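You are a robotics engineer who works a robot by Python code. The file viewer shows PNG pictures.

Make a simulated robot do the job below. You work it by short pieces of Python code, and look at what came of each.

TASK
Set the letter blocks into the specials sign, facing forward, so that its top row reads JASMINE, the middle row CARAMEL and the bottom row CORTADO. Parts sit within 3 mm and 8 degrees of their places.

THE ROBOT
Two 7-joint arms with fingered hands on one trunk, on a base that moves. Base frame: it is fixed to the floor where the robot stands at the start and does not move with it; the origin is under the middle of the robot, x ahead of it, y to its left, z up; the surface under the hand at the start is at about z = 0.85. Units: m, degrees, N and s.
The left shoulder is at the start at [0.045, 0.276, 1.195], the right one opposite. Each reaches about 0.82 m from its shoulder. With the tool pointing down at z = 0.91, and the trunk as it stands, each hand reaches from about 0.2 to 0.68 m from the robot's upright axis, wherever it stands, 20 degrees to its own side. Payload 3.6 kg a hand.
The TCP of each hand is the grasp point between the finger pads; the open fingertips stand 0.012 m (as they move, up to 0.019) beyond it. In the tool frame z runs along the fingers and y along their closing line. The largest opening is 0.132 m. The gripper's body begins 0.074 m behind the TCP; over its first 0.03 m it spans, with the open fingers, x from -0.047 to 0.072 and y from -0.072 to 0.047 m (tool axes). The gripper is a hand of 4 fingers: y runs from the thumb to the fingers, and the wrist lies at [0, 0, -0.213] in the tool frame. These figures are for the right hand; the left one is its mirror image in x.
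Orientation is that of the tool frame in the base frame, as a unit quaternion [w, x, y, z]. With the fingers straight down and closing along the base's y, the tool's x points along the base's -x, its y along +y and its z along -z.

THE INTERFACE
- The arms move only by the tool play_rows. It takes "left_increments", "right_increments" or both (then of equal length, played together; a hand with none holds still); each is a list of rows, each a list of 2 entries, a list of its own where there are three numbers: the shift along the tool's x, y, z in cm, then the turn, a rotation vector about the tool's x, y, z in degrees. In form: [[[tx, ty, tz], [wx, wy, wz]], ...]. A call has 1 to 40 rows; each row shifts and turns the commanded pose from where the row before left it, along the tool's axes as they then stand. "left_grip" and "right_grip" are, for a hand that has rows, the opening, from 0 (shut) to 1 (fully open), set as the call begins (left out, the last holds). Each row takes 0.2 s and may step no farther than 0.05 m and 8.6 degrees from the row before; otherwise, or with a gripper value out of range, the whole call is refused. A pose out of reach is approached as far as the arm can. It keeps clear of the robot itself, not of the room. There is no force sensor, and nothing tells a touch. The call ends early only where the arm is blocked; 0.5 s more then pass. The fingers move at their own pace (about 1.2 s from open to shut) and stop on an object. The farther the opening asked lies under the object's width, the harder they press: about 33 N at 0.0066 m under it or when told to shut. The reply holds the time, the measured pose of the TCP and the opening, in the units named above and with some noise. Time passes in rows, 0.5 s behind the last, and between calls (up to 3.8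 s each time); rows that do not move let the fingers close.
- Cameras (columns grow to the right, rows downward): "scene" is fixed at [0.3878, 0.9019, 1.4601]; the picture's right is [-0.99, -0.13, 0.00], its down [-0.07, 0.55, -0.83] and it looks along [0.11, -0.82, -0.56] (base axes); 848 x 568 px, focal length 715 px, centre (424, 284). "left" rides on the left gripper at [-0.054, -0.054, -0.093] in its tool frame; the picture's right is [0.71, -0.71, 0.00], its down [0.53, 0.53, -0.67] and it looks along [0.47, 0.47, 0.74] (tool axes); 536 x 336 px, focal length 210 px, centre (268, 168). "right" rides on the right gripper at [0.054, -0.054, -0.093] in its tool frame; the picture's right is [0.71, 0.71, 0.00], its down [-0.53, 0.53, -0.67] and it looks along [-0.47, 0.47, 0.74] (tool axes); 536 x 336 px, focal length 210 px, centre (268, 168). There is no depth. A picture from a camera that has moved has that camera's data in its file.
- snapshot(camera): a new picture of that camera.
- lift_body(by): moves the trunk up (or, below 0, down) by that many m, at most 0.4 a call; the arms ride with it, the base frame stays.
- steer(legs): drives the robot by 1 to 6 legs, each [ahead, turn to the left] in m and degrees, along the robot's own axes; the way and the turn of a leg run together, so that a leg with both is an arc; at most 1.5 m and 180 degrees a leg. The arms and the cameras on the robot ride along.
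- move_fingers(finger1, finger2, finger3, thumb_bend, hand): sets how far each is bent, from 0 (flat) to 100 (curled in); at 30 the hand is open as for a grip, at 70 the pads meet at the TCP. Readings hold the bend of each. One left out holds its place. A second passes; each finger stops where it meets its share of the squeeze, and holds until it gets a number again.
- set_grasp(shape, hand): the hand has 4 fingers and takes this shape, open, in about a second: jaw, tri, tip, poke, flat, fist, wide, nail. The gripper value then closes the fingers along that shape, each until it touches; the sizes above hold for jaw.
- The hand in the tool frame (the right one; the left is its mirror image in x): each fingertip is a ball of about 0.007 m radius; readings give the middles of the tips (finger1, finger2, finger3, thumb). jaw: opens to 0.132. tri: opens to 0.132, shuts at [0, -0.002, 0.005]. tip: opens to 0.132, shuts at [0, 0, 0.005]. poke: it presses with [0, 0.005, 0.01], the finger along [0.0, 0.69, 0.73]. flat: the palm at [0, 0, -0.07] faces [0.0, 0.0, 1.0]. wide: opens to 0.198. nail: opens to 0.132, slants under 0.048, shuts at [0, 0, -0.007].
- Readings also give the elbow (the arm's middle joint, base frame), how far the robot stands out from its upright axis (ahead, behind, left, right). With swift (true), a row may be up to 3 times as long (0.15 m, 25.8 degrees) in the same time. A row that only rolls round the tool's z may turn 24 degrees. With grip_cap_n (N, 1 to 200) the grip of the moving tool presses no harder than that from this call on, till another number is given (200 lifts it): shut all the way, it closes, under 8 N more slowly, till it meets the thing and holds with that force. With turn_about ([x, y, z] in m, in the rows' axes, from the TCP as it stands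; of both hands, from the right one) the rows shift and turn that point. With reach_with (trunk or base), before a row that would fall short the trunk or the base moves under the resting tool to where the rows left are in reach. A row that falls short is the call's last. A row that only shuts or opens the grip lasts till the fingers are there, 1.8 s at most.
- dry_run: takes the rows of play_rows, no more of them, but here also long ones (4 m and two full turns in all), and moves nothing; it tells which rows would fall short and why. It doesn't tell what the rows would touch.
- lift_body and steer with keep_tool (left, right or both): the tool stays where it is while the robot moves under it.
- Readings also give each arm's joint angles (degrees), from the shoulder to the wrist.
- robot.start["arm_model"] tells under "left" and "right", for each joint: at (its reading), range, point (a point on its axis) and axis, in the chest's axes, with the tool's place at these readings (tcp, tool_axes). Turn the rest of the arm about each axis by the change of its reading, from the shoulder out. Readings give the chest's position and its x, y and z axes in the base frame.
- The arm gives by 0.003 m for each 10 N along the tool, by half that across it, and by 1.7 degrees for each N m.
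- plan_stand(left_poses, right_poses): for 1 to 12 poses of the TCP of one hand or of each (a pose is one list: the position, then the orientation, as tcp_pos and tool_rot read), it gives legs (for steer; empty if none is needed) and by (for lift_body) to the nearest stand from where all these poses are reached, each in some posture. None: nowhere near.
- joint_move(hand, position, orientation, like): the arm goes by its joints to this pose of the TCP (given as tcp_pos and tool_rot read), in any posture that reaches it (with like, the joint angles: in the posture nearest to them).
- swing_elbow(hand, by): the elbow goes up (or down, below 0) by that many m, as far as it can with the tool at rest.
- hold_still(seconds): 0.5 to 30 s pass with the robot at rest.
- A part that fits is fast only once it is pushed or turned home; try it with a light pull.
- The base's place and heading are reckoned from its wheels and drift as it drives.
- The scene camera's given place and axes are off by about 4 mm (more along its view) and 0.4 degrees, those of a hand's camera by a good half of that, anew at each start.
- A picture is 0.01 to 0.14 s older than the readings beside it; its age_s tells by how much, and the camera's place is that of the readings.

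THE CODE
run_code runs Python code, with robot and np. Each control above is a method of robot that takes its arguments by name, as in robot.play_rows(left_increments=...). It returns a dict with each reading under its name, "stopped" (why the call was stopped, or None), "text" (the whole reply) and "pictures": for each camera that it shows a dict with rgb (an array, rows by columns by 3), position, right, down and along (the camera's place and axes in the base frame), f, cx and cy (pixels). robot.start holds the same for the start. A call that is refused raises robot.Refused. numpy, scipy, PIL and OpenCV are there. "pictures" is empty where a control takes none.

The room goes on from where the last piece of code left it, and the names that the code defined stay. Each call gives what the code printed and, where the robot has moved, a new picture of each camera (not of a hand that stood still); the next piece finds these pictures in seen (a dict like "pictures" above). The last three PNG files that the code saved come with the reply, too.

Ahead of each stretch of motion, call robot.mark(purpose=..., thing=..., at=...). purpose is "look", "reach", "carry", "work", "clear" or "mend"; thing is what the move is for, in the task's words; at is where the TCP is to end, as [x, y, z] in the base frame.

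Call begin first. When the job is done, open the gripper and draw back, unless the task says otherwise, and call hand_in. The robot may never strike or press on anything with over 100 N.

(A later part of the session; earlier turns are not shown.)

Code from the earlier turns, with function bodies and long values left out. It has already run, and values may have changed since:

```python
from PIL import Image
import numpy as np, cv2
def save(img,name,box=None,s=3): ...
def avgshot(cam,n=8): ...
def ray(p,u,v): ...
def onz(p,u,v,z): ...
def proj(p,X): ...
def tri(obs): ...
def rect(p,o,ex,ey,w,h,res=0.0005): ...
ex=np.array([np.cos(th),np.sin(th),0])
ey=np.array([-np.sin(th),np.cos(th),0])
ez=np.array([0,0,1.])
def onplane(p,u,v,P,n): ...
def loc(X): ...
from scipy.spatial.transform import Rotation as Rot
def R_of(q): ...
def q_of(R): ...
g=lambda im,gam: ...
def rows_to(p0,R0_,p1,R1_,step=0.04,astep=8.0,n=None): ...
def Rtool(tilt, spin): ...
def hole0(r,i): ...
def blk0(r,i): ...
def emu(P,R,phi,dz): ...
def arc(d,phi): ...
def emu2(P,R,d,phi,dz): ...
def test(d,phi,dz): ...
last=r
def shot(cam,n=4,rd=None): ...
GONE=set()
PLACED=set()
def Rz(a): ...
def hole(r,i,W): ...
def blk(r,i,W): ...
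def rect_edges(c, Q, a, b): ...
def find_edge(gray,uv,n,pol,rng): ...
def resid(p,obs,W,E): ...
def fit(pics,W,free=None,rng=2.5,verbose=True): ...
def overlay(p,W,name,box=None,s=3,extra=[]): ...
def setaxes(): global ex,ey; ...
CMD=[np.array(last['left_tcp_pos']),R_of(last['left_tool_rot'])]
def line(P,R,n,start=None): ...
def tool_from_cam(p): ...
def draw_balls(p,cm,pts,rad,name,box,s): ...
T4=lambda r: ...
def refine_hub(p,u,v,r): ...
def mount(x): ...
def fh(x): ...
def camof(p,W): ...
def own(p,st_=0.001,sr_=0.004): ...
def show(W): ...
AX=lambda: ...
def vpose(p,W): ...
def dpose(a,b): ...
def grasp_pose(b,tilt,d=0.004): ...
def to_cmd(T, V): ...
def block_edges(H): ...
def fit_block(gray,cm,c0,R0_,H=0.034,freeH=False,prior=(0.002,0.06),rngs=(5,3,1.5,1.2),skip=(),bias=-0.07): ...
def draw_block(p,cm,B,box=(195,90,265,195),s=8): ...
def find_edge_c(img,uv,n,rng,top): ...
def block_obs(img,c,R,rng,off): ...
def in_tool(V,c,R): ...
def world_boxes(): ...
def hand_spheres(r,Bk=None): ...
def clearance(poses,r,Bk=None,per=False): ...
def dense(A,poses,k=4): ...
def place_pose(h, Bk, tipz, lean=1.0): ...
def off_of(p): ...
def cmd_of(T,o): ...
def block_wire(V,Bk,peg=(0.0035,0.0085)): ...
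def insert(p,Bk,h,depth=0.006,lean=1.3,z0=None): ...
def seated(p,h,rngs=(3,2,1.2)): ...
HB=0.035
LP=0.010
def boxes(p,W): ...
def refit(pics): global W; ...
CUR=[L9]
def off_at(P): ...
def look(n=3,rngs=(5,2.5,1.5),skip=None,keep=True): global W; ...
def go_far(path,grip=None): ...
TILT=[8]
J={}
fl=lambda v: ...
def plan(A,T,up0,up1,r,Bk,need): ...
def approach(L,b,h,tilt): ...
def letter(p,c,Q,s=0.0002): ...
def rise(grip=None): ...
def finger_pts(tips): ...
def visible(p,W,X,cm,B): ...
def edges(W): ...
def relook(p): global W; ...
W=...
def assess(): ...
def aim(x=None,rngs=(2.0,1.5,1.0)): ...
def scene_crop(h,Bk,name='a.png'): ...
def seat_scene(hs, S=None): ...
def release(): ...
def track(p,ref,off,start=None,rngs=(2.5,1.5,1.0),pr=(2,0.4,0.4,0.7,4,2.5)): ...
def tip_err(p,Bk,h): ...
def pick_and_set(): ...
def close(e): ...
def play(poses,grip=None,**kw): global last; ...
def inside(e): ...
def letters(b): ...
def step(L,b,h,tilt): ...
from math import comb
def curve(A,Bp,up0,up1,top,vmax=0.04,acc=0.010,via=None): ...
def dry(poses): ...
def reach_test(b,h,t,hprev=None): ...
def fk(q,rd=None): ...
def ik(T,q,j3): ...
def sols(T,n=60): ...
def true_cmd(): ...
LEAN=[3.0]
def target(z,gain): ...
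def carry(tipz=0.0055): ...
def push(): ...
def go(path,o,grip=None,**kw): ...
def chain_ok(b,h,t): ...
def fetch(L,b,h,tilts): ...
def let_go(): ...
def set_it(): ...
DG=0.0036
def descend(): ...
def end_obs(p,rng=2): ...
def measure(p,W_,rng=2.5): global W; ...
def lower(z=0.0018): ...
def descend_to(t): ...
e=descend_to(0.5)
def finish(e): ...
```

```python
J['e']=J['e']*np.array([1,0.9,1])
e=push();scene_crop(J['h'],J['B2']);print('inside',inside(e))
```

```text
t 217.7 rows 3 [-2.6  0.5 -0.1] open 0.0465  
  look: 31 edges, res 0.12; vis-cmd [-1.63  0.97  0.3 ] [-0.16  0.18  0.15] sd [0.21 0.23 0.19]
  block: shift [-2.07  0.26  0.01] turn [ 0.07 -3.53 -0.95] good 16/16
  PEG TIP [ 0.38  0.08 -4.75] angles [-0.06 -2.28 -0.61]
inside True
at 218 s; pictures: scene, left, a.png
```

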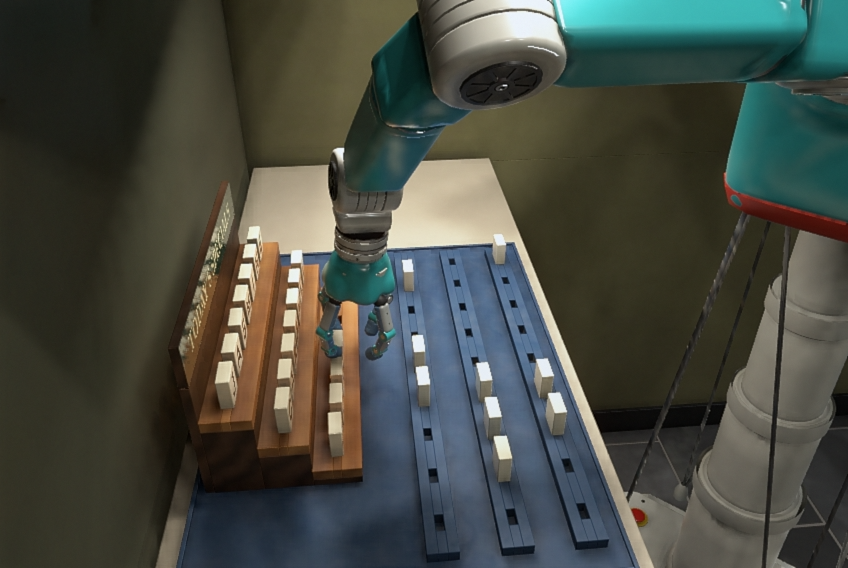

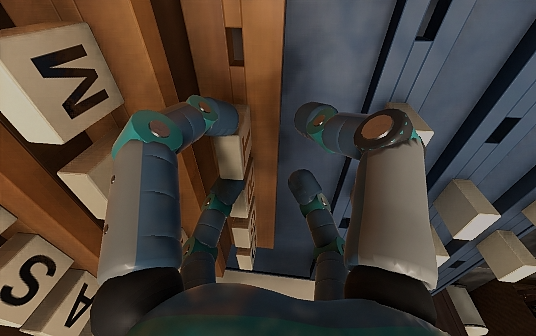

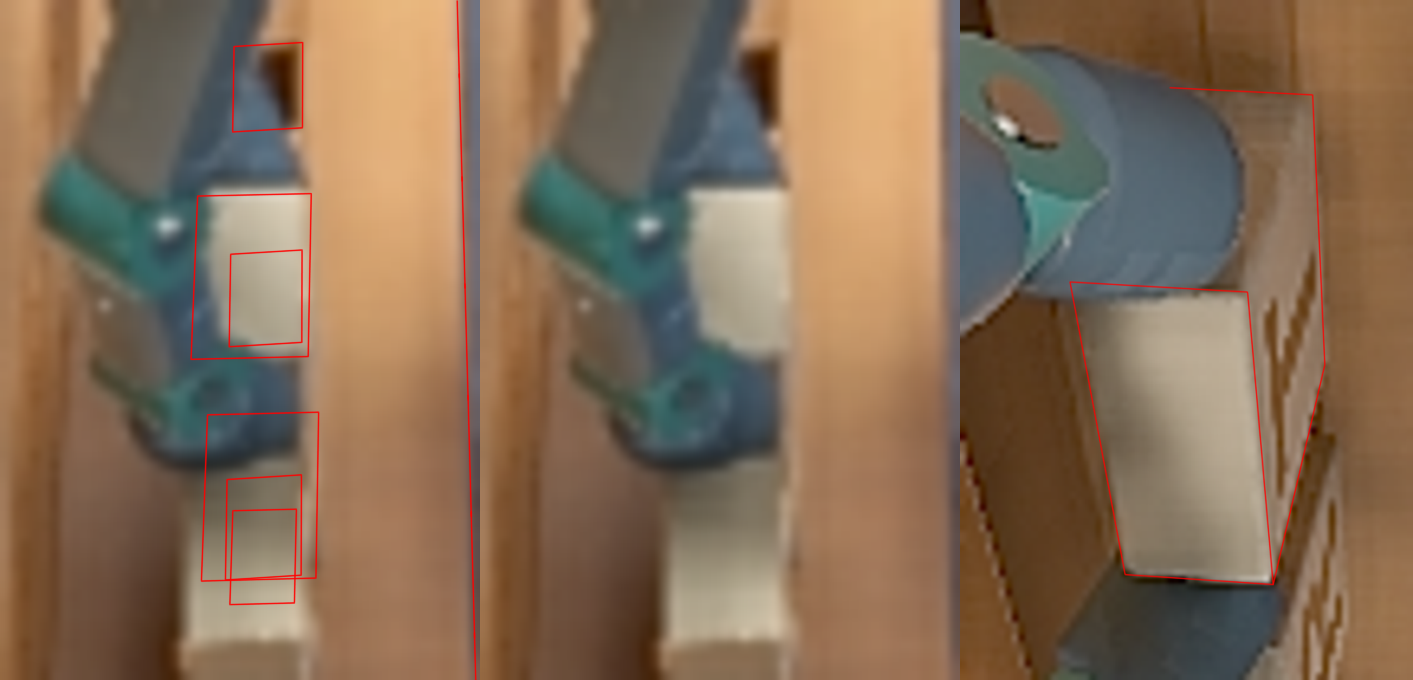

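```python
def target(z,gain):
    p=CUR[0];Bk=J['B2'];V=p['V'];Q=Rz(W['syaw']);d=np.array([0,-LEAN[0],0])-J['a'];d=np.sign(d)*np.maximum(abs(d)-0.8,0)
    R=Rot.from_rotvec(Q@np.radians(d)).as_matrix()@V[1]
    e=J['e'][:2]*1e-3;rest=np.sign(e)*np.minimum(abs(e)*0.4,0.00045)
    return hole(*J['h'],W)+Q@[rest[0],rest[1],z]-R@(Bk['c']+Bk['R']@[0,0,-HB-LP]),R
def finish(e):
    close(e)
    assert J['B1']['good']>=9 and abs(J['B1']['x'][2])<1
    e=carry(0.005)
    assert J['B2']['good']>=9 and abs(e[0])<5 and abs(e[1])<5
    if max(abs(e[0]),abs(e[1]))>1.4: e=lower()
    assert max(abs(e[0]),abs(e[1]))<=1.5
    e=push();scene_crop(J['h'],J['B2']);print('inside',inside(e))
def set_it(): finish(descend())
let_go();fetch('A',(0,3),(0,4),[8,5,2]);Image.open('b.png').save('c.png');set_it()
let_go();fetch('D',(0,7),(0,5),[8,5,2]);set_it()
```

```text
t 219.1 rows 4 [-1.6  1.3 -0.1] open 0.0538  
  look: 38 edges, res 0.23; vis-cmd [-1.1   1.22  0.95] [-0.28  0.14  0.11] sd [0.23 0.26 0.2 ]
  block: shift [ 0.41 -0.31  0.32] turn [-0.02 -0.35  0.68] good 15/15
  path 8 rows, clear 15 mm (f2,b03), board 9000
  path 11 rows, clear 12 mm (blk,s03), board 9000
  chain (0, 3) 10 every row is in reach
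  path 8 rows, clear 16 mm (f2,b03), board 9000
  path 11 rows, clear 12 mm (blk,s03), board 9000
  chain (0, 3) 8 every row is in reach
  path 8 rows, clear 16 mm (f2,b03), board 9000
t 221.2 rows 8 [-1.5  2.1  3.2] open 0.0638  
  look: 40 edges, res 0.29; vis-cmd [-1.26  1.92  2.15] [-0.12  0.34 -0.06] sd [0.11 0.16 0.09]
t 222.2 rows 3 [-1.7  1.4  0.6] open 0.0638  
  look: 37 edges, res 0.29; vis-cmd [-1.14  1.24  2.58] [-0.25  0.29  0.  ] sd [0.12 0.14 0.11]
  block: shift [ 0.15 -0.   -0.04] turn [ 0.02 -0.05 -0.05] good 16/16
  to grasp pose [ 0.03  0.68 -0.28] [ 0.12  0.06 -0.06]
t 223.5 rows 1 [-1.8  1.4  0.6] open 0.0433  
  look: 28 edges, res 0.30; vis-cmd [-1.45  1.3   2.7 ] [-0.32  0.3  -0.  ] sd [0.13 0.15 0.1 ]
  block: shift [-1.33 -0.28 -0.09] turn [-0.01 -1.97 -0.52] good 15/15
  tips [29.3 29.5 23.  27. ] pinch depth 3.1
  path 11 rows, clear 12 mm (blk,s03), board 9000
t 226.2 rows 11 [-2.2  0.4  1. ] open 0.0453  [82.1, 70.4, -116.1, 92.0, -87.7, 45.8, -55.5]
  look: 33 edges, res 0.27; vis-cmd [-1.78  0.47  0.68] [ 0.09  0.26 -0.07] sd [0.34 0.28 0.35]
  block: shift [-2.15 -0.52 -0.34] turn [-0.17 -3.76  0.11] good 16/16
  PEG TIP [-0.05 -0.5   4.83] angles [-0.03 -1.85  0.13]
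t 227.4 rows 4 [-1.9  0.6 -0.2] open 0.0461  
  look: 28 edges, res 0.19; vis-cmd [-2.27  1.06  0.15] [ 0.09  0.35 -0.13] sd [0.31 0.26 0.31]
  block: shift [-2.22 -0.15 -0.05] turn [-0.04 -4.95  0.19] good 16/16
  PEG TIP [ 0.31  0.83 -5.12] angles [ 0.09 -2.96  0.15]
inside True
t 228.8 rows 4 [-3.4  1.3  0.5] open 0.0534  
  look: 39 edges, res 0.26; vis-cmd [-2.64  1.2   0.96] [ 0.15  0.13 -0.11] sd [0.36 0.26 0.34]
  block: shift [ 0.22 -0.17  0.17] turn [-0.04 -0.66 -0.31] good 14/15
  path 9 rows, clear 16 mm (f3,b07), board 9000
  path 9 rows, clear 12 mm (blk,rack0), board 9000
  chain (0, 7) 10 every row is in reach
  path 9 rows, clear 17 mm (f3,b07), board 9000
  path 9 rows, clear 12 mm (blk,rack0), board 9000
  chain (0, 7) 8 every row is in reach
  path 9 rows, clear 17 mm (f3,b07), board 9000
t 231.1 rows 9 [-2.2  1.5  1.1] open 0.0639  [84.8, 49.8, -112.9, 94.4, -97.3, 51.5, -27.2]
  look: 31 edges, res 0.26; vis-cmd [-2.33  0.16  2.69] [-0.21  0.38 -0.06] sd [0.28 0.3  0.17]
t 232.0 rows 3 [-2.3  1.2  0.2] open 0.0639  
  look: 27 edges, res 0.34; vis-cmd [-3.03  0.72  2.08] [-0.29  0.31  0.07] sd [0.28 0.22 0.18]
  block: shift [ 0.14 -0.15 -0.  ] turn [ 0.   -0.01 -0.1 ] good 11/11
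  to grasp pose [ 0.83 -0.72  0.69] [ 0.08  0.07 -0.13]
t 233.3 rows 1 [-2.5  1.2  0.4] open 0.0453  
  look: 16 edges, res 0.27; vis-cmd [-2.7   0.81  2.22] [-0.3   0.51  0.18] sd [0.31 0.33 0.18]
  block: shift [-0.93  0.6   0.38] turn [ 0.07 -1.78 -0.78] good 13/13
  tips [31.4 31.5 25.8 27.8] pinch depth 4.6
  path 9 rows, clear 12 mm (blk,rack0), board 9000
t 235.7 rows 9 [-2.2  0.9  0.7] open 0.0457  [81.1, 63.7, -112.5, 86.5, -86.9, 48.8, -53.8]
  look: 32 edges, res 0.19; vis-cmd [-2.17  0.63  0.86] [ 0.09  0.19 -0.29] sd [0.35 0.28 0.36]
  block: shift [-1.89  0.22 -0.09] turn [ 0.1  -1.89 -0.89] good 15/15
  PEG TIP [-1.42 -0.5   4.78] angles [ 0.16 -0.27 -1.11]
t 236.4 rows 2 [-2.1  0.6 -0.2] open 0.0454  
  look: 31 edges, res 0.14; vis-cmd [-1.79  1.    0.54] [ 0.2   0.34 -0.06] sd [0.32 0.27 0.34]
  block: shift [-1.85  0.14 -0.08] turn [-0.13 -1.71 -0.45] good 15/16
  PEG TIP [-0.29  0.09  1.43] angles [ 0.04 -0.17 -0.12]
t 237.3 rows 3 [-3.1  1.1 -0.1] open 0.0455  
  look: 29 edges, res 0.25; vis-cmd [-2.56  1.23  1.07] [ 0.29  0.61 -0.11] sd [0.33 0.39 0.34]
  block: shift [-1.94  0.13 -0.07] turn [-0.11 -3.26 -0.75] good 13/14
  PEG TIP [ 0.03  0.31 -3.23] angles [ 0.15 -1.78 -0.48]
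inside True
at 237 s; pictures: scene, left, c.png, b.png, a.png
```

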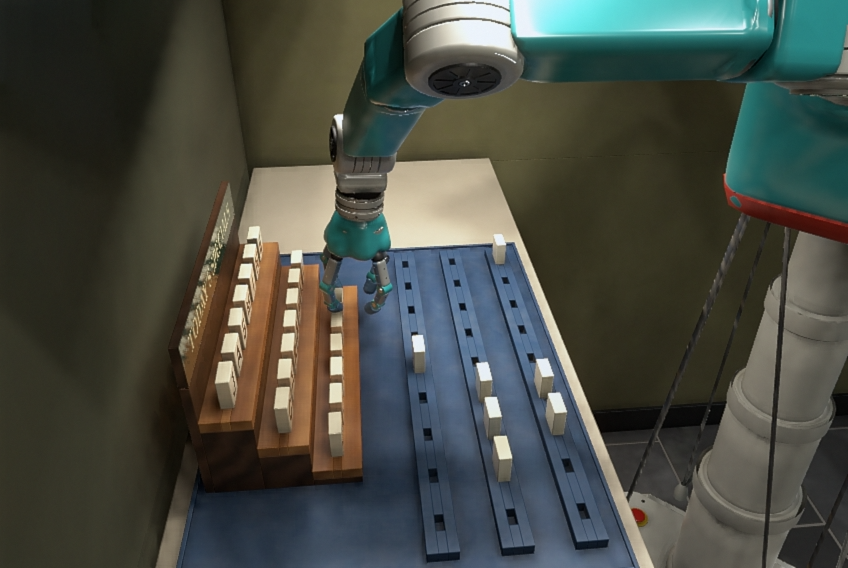

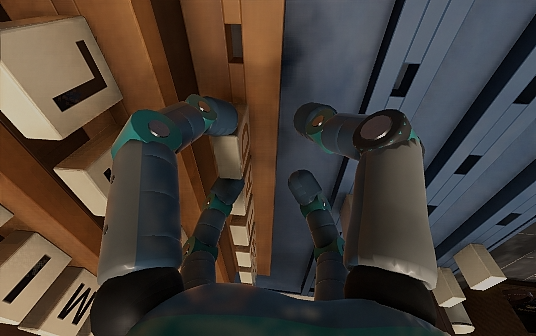

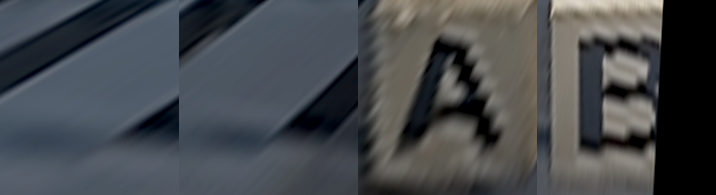

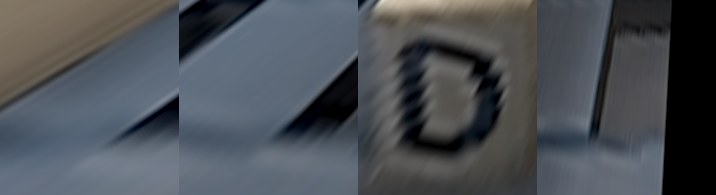

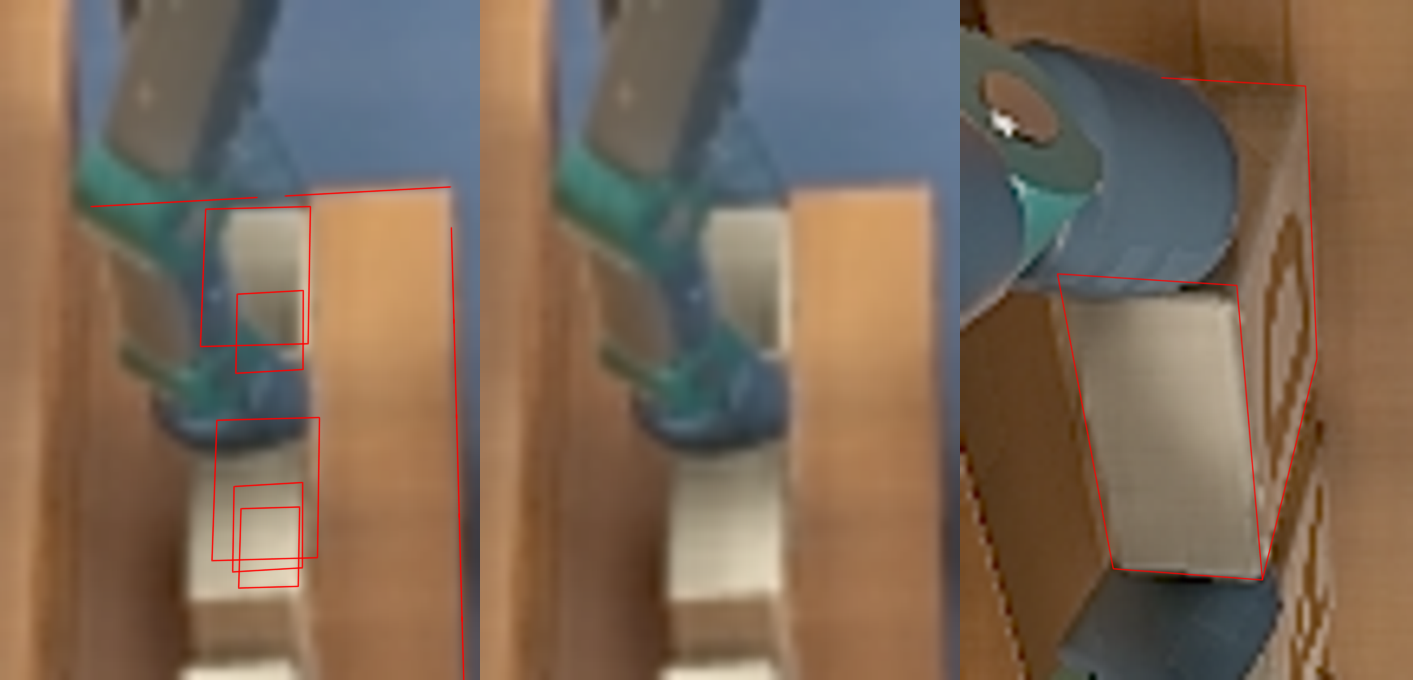

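```python
let_go()
q=np.array([70,95,-135,141,-145,45,-10.])
for t,dz in [(1,0),(-2,0),(1,0.04),(4,0.05),(1,0.06)]:
    G,R=grasp_pose((2,2),t,DG)
    print(t,dz,[np.round(ik((G+(h-dz)*ez,R),q,-130)[[0,3,4,5]]).tolist() for h in (0,0.016,0.035)])
for t in (2,0,-2,-4): chain_ok((2,2),(0,6),t)
```

```text
t 238.8 rows 4 [-2.3  1.9  1.2] open 0.0545  
  look: 40 edges, res 0.27; vis-cmd [-2.06  1.53  1.43] [ 0.32  0.54 -0.16] sd [0.35 0.24 0.34]
  block: shift [-0.2   0.21  0.47] turn [ 0.23 -0.45  0.9 ] good 15/15
1 0 [[68.0, 142.0, -147.0, 46.0], [70.0, 145.0, -143.0, 47.0], [73.0, 147.0, -139.0, 49.0]]
-2 0 [[69.0, 141.0, -140.0, 43.0], [72.0, 143.0, -136.0, 44.0], [75.0, 146.0, -132.0, 47.0]]
1 0.04 [[63.0, 136.0, -154.0, 43.0], [64.0, 139.0, -151.0, 44.0], [67.0, 142.0, -148.0, 46.0]]
4 0.05 [[60.0, 136.0, -161.0, 47.0], [62.0, 138.0, -158.0, 48.0], [64.0, 142.0, -156.0, 49.0]]
1 0.06 [[60.0, 133.0, -156.0, 42.0], [62.0, 136.0, -154.0, 43.0], [64.0, 139.0, -151.0, 44.0]]
  path 13 rows, clear 14 mm (f1,b22), board 9000
  path 16 rows, clear 12 mm (blk,s05), board 9000
  chain (2, 2) 2 left hand would fall short: row 18, 19 (row 18: joint 4 at its end (1 is at the shoulder); short by 0.005 m and 0.0 degrees; another posture of the ar
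  path 13 rows, clear 14 mm (f1,b22), board 9000
  path 16 rows, clear 12 mm (blk,s05), board 9000
  chain (2, 2) 0 left hand would fall short: row 19 (row 19: joint 4 at its end (1 is at the shoulder); short by 0.013 m and 0.0 degrees; another posture of the arm re
  path 13 rows, clear 14 mm (f1,b22), board 9000
  path 16 rows, clear 12 mm (blk,s05), board 9000
  chain (2, 2) -2 every row is in reach
  path 13 rows, clear 14 mm (f1,b22), board 9000
  path 16 rows, clear 12 mm (blk,s05), board 9000
  chain (2, 2) -4 every row is in reach
at 239 s; pictures: scene, left
```

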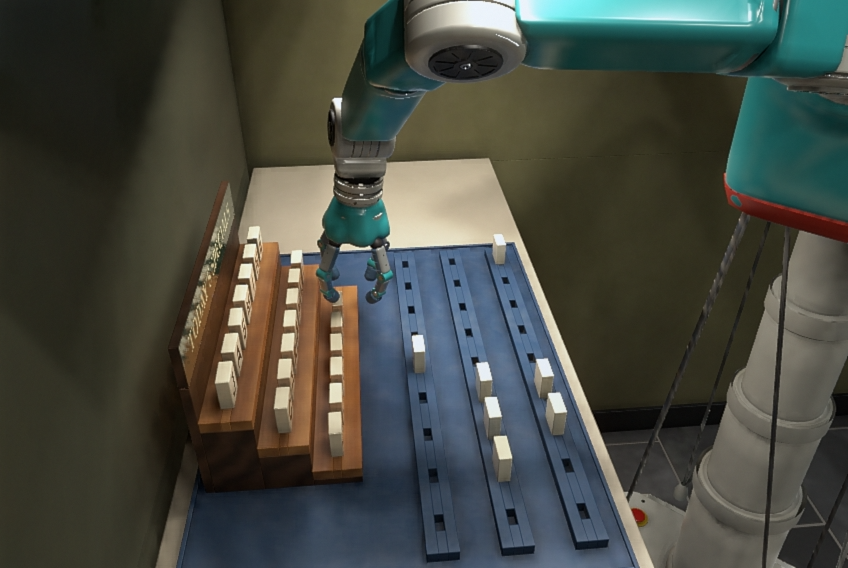

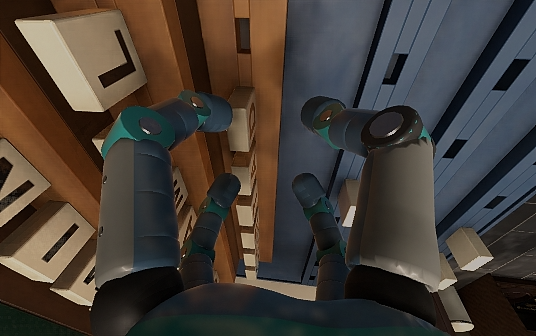

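```python
c2=true_cmd()-CMD[0]
robot.mark(purpose='reach',thing='letter block O',at=fl(grasp_pose((2,2),2,DG)[0]))
last=robot.lift_body(by=0.045);print(last['chest position'],last['left_joint angles'])
CMD[0]=true_cmd()-c2
look(keep=False)
fetch('O',(2,2),(0,6),[2,1,0]);print(last['chest position'])
```

```text
[-0.0447, 0.0325, 1.3393] [65.4, 66.5, -86.0, 87.2, -97.9, 63.1, -54.5]
  look: 48 edges, res 0.22; vis-cmd [-1.17  0.9   0.53] [ 0.26  0.7  -0.09] sd [0.3  0.34 0.28]
  path 14 rows, clear 23 mm (f1,b22), board 9000
  path 16 rows, clear 12 mm (blk,s05), board 9000
  chain (2, 2) 4 every row is in reach
  path 14 rows, clear 23 mm (f1,b22), board 9000
  path 16 rows, clear 12 mm (blk,s05), board 9000
  chain (2, 2) 2 every row is in reach
  path 14 rows, clear 23 mm (f1,b22), board 9000
t 243.2 rows 14 [-2.6  2.   2.8] open 0.0643  [35.0, 91.4, -96.3, 139.0, -146.1, 51.3, -14.8]
  look: 30 edges, res 0.36; vis-cmd [-1.54  3.4   3.68] [-0.16  0.53  0.04] sd [0.14 0.23 0.21]
[-0.0445, 0.0325, 1.3398]
at 243 s; pictures: scene, right, left, b.png
```

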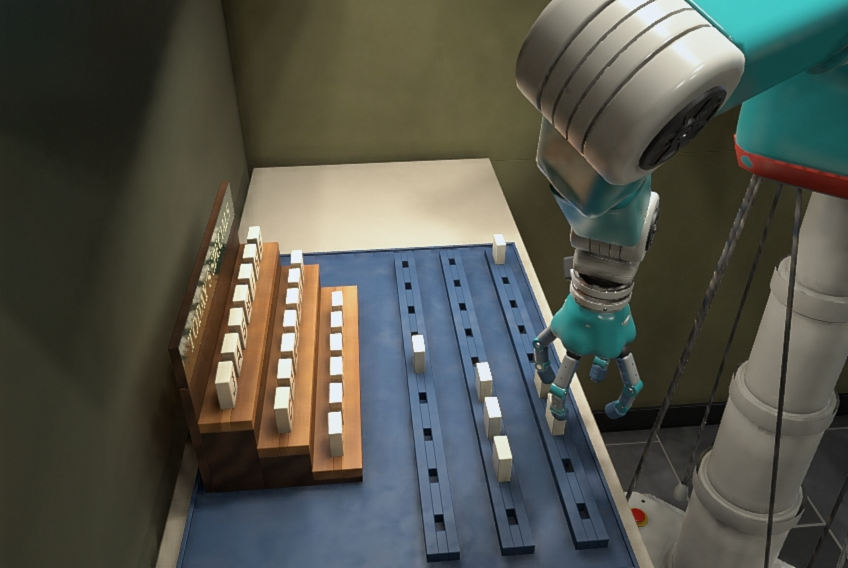

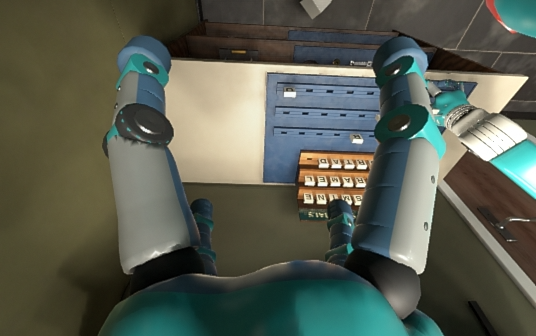

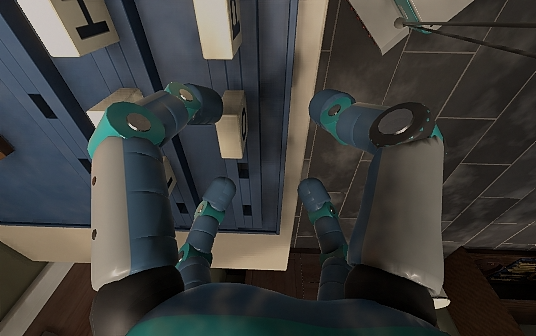

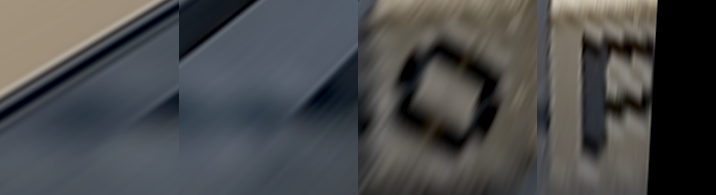

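```python
e=descend();close(e)
assert J['B1']['good']>=9 and abs(J['B1']['x'][2])<1
e=carry(0.0055);scene_crop(J['h'],J['B2']);overlay(CUR[0],W,'b.png',None,2)
o=measure(CUR[0],W,1.5);print([(a[0],round(float(r),1)) for a,r in zip(o,resid(CUR[0],o,W,edges(W))) if a[0][0] in 'ef'])
```

```text
t 244.1 rows 3 [-1.5  1.5  4.6] open 0.0643  
  look: 29 edges, res 0.20; vis-cmd [-1.64  2.36  3.84] [-0.16  0.64  0.19] sd [0.09 0.19 0.19]
  block: shift [ 0.15  0.01 -0.02] turn [ 0.   -0.03 -0.11] good 15/15
  to grasp pose [ 0.25  1.06 -0.29] [-0.01 -0.11 -0.15]
t 244.6 rows 1 [-3.6  1.4  2.4] open 0.0643  
  look: 32 edges, res 0.22; vis-cmd [-2.24  1.96  3.62] [-0.19  0.32 -0.12] sd [0.1  0.19 0.19]
  block: shift [ 0.16  0.22 -0.02] turn [ 0.   -0.02 -0.12] good 16/16
  to grasp pose [0.61 0.6  0.21] [0.03 0.32 0.31]
t 245.9 rows 1 [-3.4  1.8  2.1] open 0.041  
  look: 24 edges, res 0.24; vis-cmd [-2.38  2.26  3.66] [-0.23  0.33 -0.14] sd [0.1  0.2  0.22]
  block: shift [-1.55 -0.44 -0.21] turn [-0.41 -1.64  0.48] good 16/16
  tips [28.4 27.8 12.1 16.8] pinch depth 3.5
  path 16 rows, clear 12 mm (blk,s05), board 9000
t 249.9 rows 16 [-2.5  1.1  0.1] open 0.046  [63.2, 53.1, -85.3, 68.5, -91.5, 62.4, -64.2]
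  look: 37 edges, res 0.27; vis-cmd [-2.67  1.91 -0.73] [ 0.21  0.33 -0.14] sd [0.35 0.23 0.38]
  block: shift [-2.22 -0.14 -0.03] turn [-0.04 -0.44 -0.31] good 15/15
  PEG TIP [-2.56  1.29  4.1 ] angles [ 0.04  1.15 -0.35]
[(('f', 0, 1, 0), 0.1), (('f', 0, 1, 1), 0.2), (('f', 0, 2, 0), -0.2), (('f', 0, 2, 1), -0.1), (('f', 0, 3, 0), -0.0), (('f', 0, 3, 1), -0.1), (('f', 0, 4, 0), 0.1), (('f', 0, 4, 1), 0.1), (('f', 0, 5, 0), 0.0), (('f', 0, 5, 1), -0.1), (('f', 0, 6, 0), -0.2), (('f', 0, 6, 1), 0.1), (('e', 0, 6, 0), 0.0), (('e', 0, 6, 1), 0.1)]
at 250 s; pictures: scene, left, a.png, b.png
```

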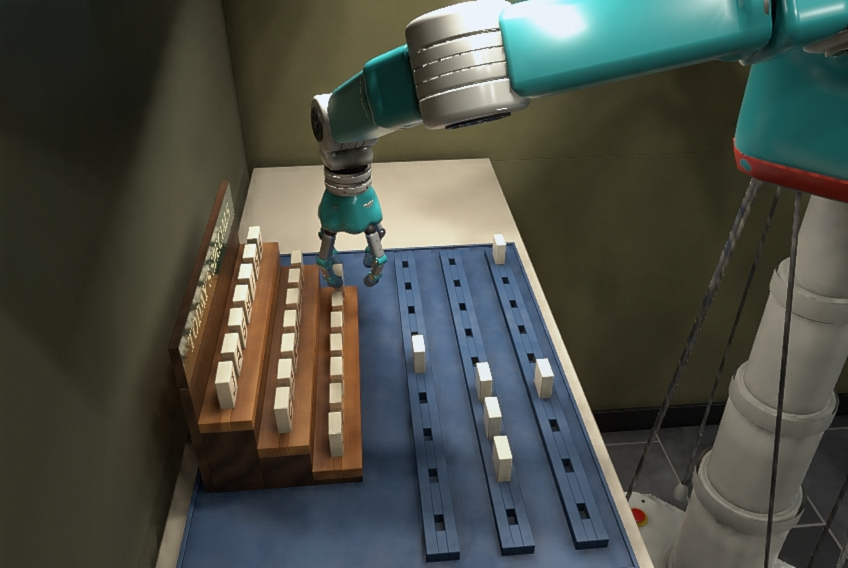

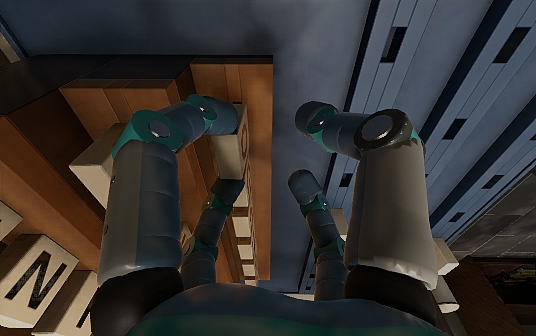

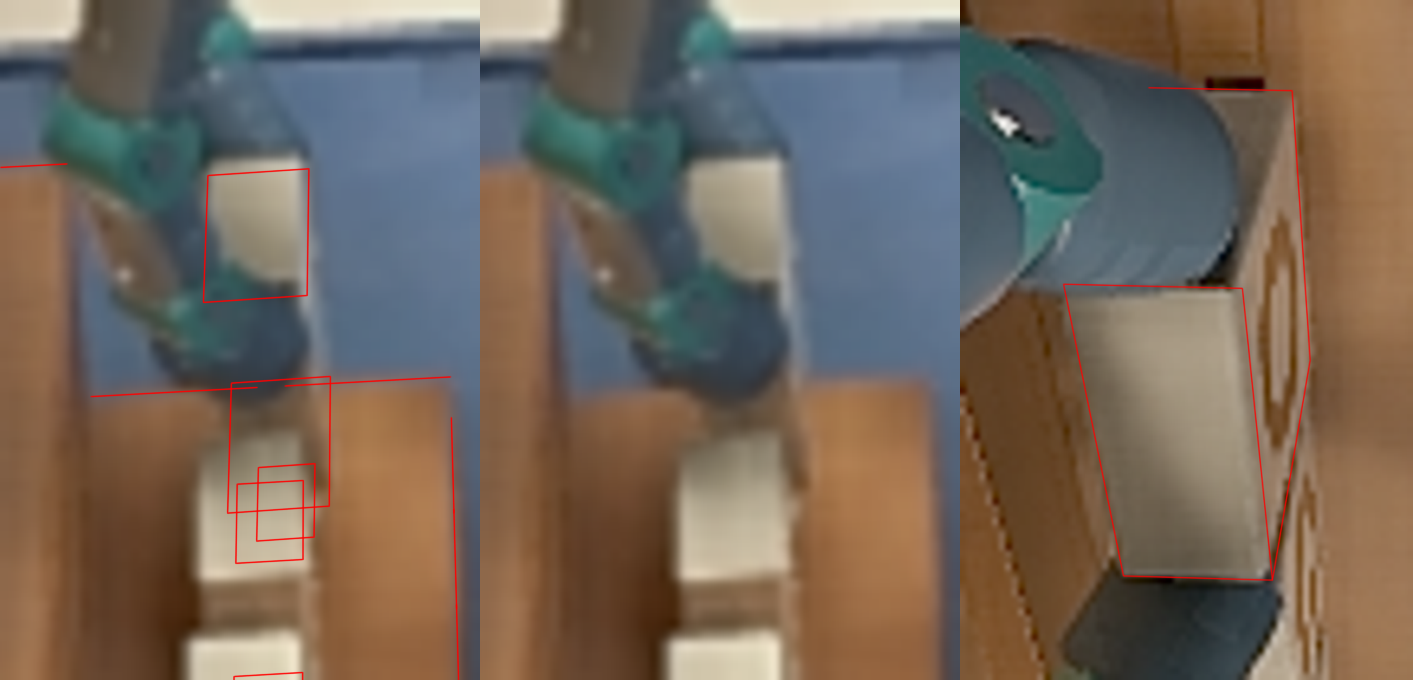

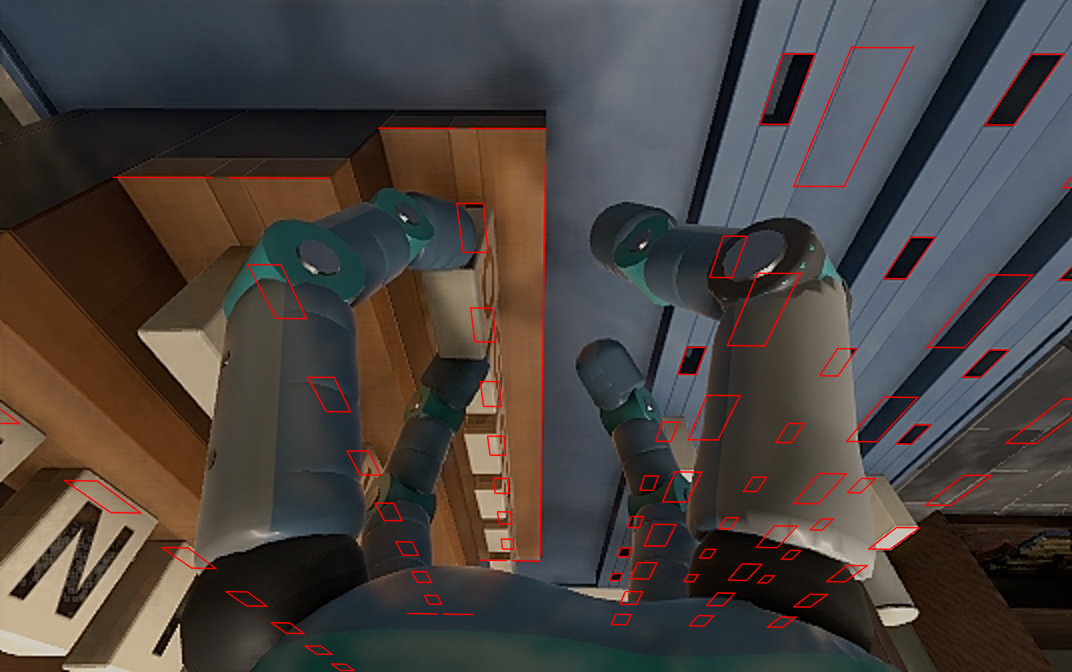

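```python
e=lower(0.0013)
assert max(abs(e[0]),abs(e[1]))<=1.5
e=push();scene_crop(J['h'],J['B2']);print('inside',inside(e))
```

```text
t 250.5 rows 2 [-2.1  1.2  1.2] open 0.0459  
  look: 32 edges, res 0.22; vis-cmd [-2.76  0.89  1.03] [ 0.04  0.37 -0.16] sd [0.37 0.25 0.44]
  block: shift [-1.76 -0.01 -0.02] turn [ 0.11  0.63 -0.59] good 13/16
  PEG TIP [-0.96 -0.46  3.05] angles [ 0.03  0.6  -0.65]
t 251.7 rows 3 [-1.7  0.5  0.9] open 0.0459  
  look: 30 edges, res 0.20; vis-cmd [-2.29  0.8   0.5 ] [ 0.16  0.47 -0.13] sd [0.33 0.29 0.39]
  block: shift [-1.83  0.17  0.05] turn [ 0.09  0.5  -0.92] good 14/15
  PEG TIP [ 0.05 -0.   -5.04] angles [ 0.15 -0.53 -0.95]
inside True
at 252 s; pictures: scene, left, a.png
```

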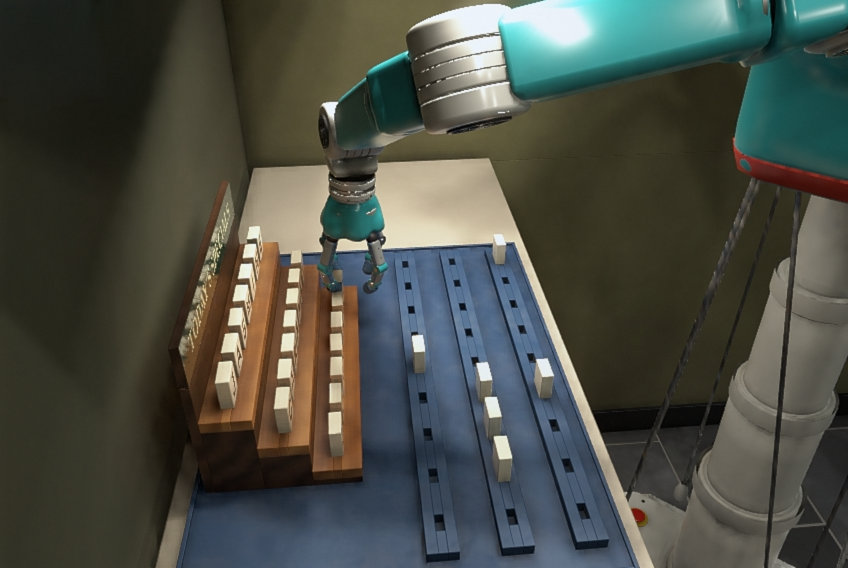

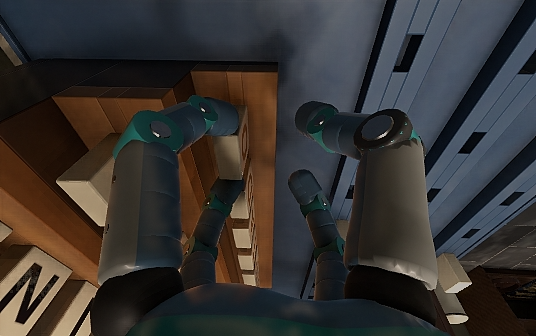

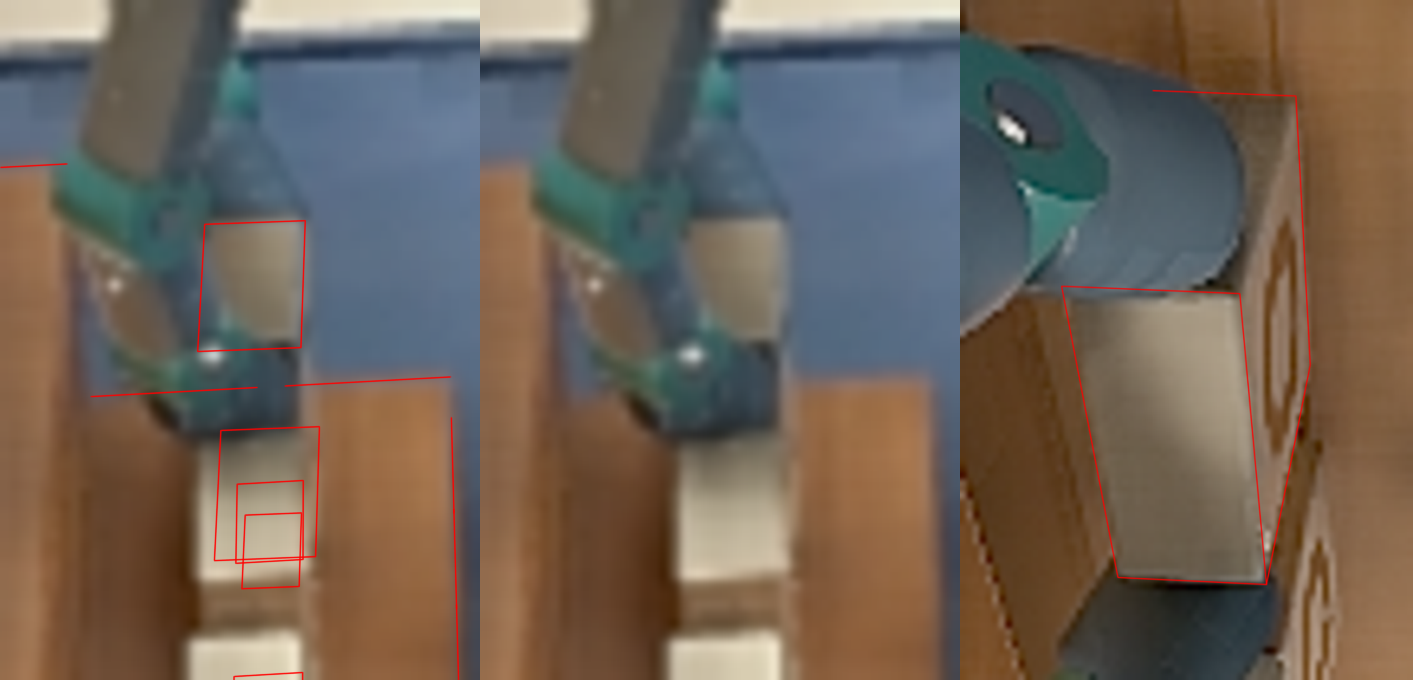

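```python
import inspect
let_go()
print(sorted(PLACED),len(PLACED))
```

```text
t 253.1 rows 4 [-1.9  0.9 -0.9] open 0.0535  
  look: 38 edges, res 0.23; vis-cmd [-2.45  1.05  0.22] [ 0.09  0.47 -0.17] sd [0.36 0.25 0.38]
  block: shift [ 0.32 -0.1  -0.25] turn [-0.15 -0.31 -0.86] good 15/15
[(0, 0), (0, 1), (0, 2), (0, 3), (0, 4), (0, 5), (0, 6), (1, 0), (1, 1), (1, 2), (1, 3), (1, 4), (1, 5), (1, 6), (2, 0), (2, 1), (2, 2), (2, 3), (2, 4), (2, 5), (2, 6)] 21
at 253 s; pictures: scene, left
```

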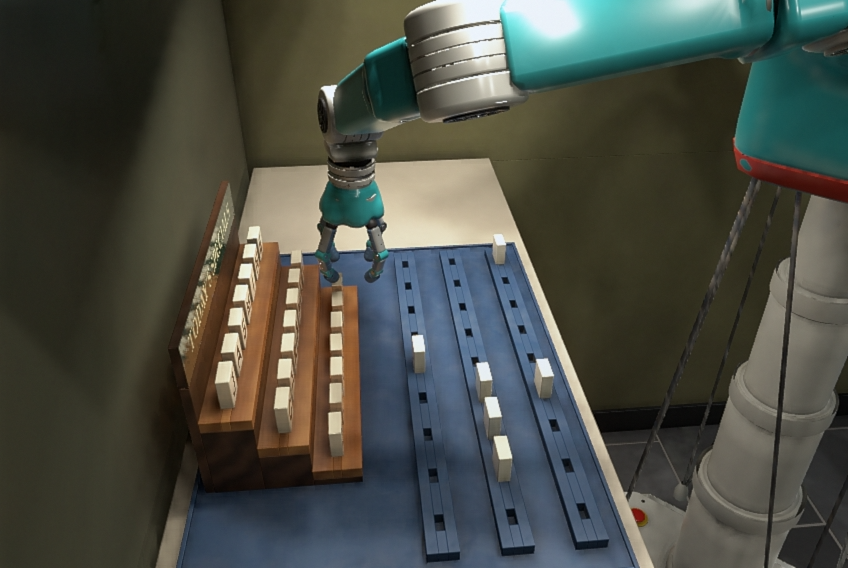

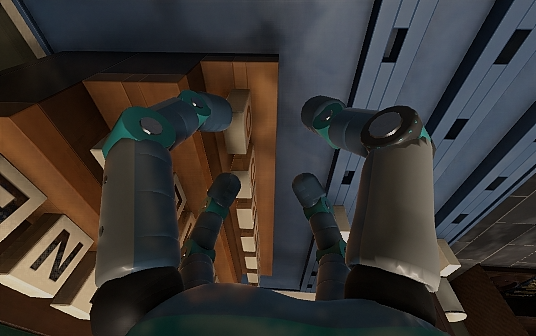

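```python
V=CUR[0]['V'];P0,R0v=V
Pend=P0+0.115*ez-0.15*ex+0.03*ey
C=[P0,P0+0.05*ez-0.01*ex,P0+0.10*ez-0.06*ex+0.01*ey,Pend]
def bz(t): return sum(comb(3,i)*t**i*(1-t)**(3-i)*C[i] for i in range(4))
n=9
ts=[(i/n)-0.7*np.sin(2*np.pi*i/n)/(2*np.pi) for i in range(1,n+1)]
RET=[(bz(t),R0v) for t in ts]
for (p,R),a,b in zip([V]+RET,clearance([V]+RET,0.031),clearance([V]+RET,0.073)):
    print(np.round(p,3),'%.0f'%(a[0]*1000),a[1:],'%.0f'%(b[0]*1000),b[1:])
print(dry([cmd_of(T,off_of(CUR[0])) for T in RET]))
```

```text
[0.594 0.105 0.944] 15 ('f1', 's06') 8 ('f1', 's15')
[0.592 0.105 0.95 ] 21 ('f1', 's06') 10 ('f1', 's15')
[0.589 0.104 0.961] 32 ('f1', 's06') 13 ('f1', 's15')
[0.58  0.104 0.979] 50 ('f0', 's06') 27 ('f1', 's15')
[0.561 0.103 1.002] 77 ('f1', 's05') 56 ('f1', 's15')
[0.533 0.102 1.025] 109 ('f1', 's05') 92 ('f1', 's15')
[0.499 0.101 1.043] 141 ('f1', 's05') 127 ('f1', 's05')
[0.47  0.1   1.052] 154 ('f1', 'b04') 143 ('f1', 'b04')
[0.451 0.1   1.057] 158 ('f1', 'b04') 146 ('f1', 'b04')
[0.441 0.1   1.059] 161 ('f1', 'b04') 148 ('f1', 'b04')
every row is in reach
at 253 s; pictures: scene
```

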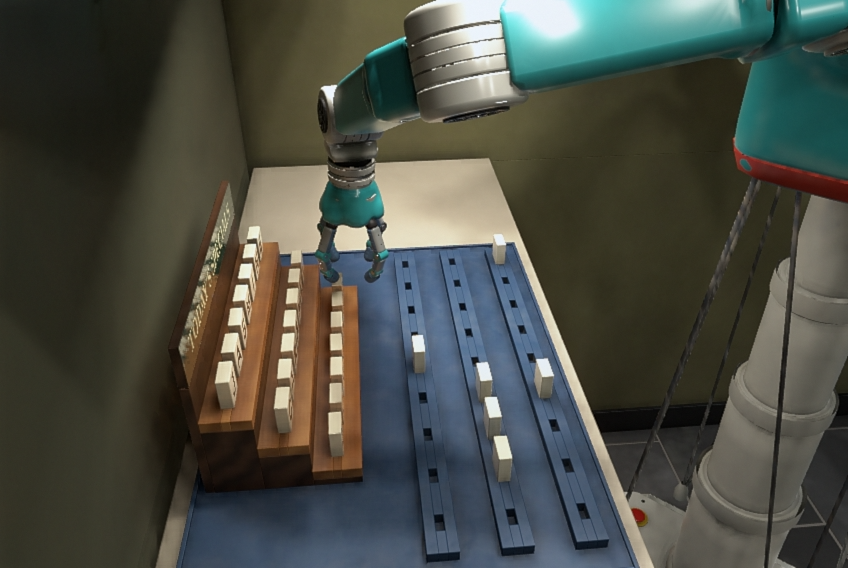

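```python
robot.mark(purpose='clear',thing='specials sign',at=[float(v) for v in Pend])
go(RET,off_of(CUR[0]),grip=1.0)
S=shot('scene',6);Lp=shot('left',6);Rp=shot('right',6)
overlay(S,W,'c.png',(160,170,420,500),4,extra=[e[:2] for h in PLACED for e in rect_edges(hole(*h,W)+HB*ez,AX(),.007,.016)])
for h,v in seat_scene(sorted(PLACED),S).items(): print(h,v)
save(g(Lp['img'],0.7),'l.png',None,2.5)
save(g(Rp['img'],0.7),'r.png',None,2.5)
```

```text
t 255.3 rows 9 [-2.5  1.4  1.5] open 0.1316  [72.6, 71.1, -84.7, 119.9, -99.5, 72.5, -27.3]
(0, 0) [0.3 0.  0.1 0.5]
(0, 1) [-0.1  0.3 -0.6  1.3]
(0, 2) [-0.   0.5 -0.7  1.5]
(0, 3) [0.8 0.  0.2 0.9]
(0, 4) [0.5 0.  0.  1.4]
(0, 5) [-0.1  0.5  0.1  1.6]
(0, 6) [ 0.5 -0.  -0.7  2.2]
(1, 0) [-0.1  0.7 -0.5  1.4]
(1, 1) [ 0.5  0.1 -0.7  1.3]
(1, 2) [-0.1  0.7 -0.1  1.3]
(1, 3) [ 0.5  0.6 -0.   0.9]
(1, 4) [ 0.4  0.7 -0.2  1.9]
(1, 5) [ 0.8 -0.  -0.7  1.7]
(1, 6) [ 0.4  1.2 -0.4  2. ]
(2, 0) [0.5 0.7 0.2 0.8]
(2, 1) [ 0.7  1.2 -0.4  1.3]
(2, 2) [ 0.4  1.3 -0.3  1. ]
(2, 3) [ 0.5  2.3 -0.2  1.1]
(2, 4) [ 0.2  0.8 -0.6  1.1]
(2, 5) [ 0.2  1.8 -1.   2.6]
(2, 6) [-0.4  1.  -1.3  2.2]
at 255 s; pictures: scene, left, c.png, l.png, r.png
```

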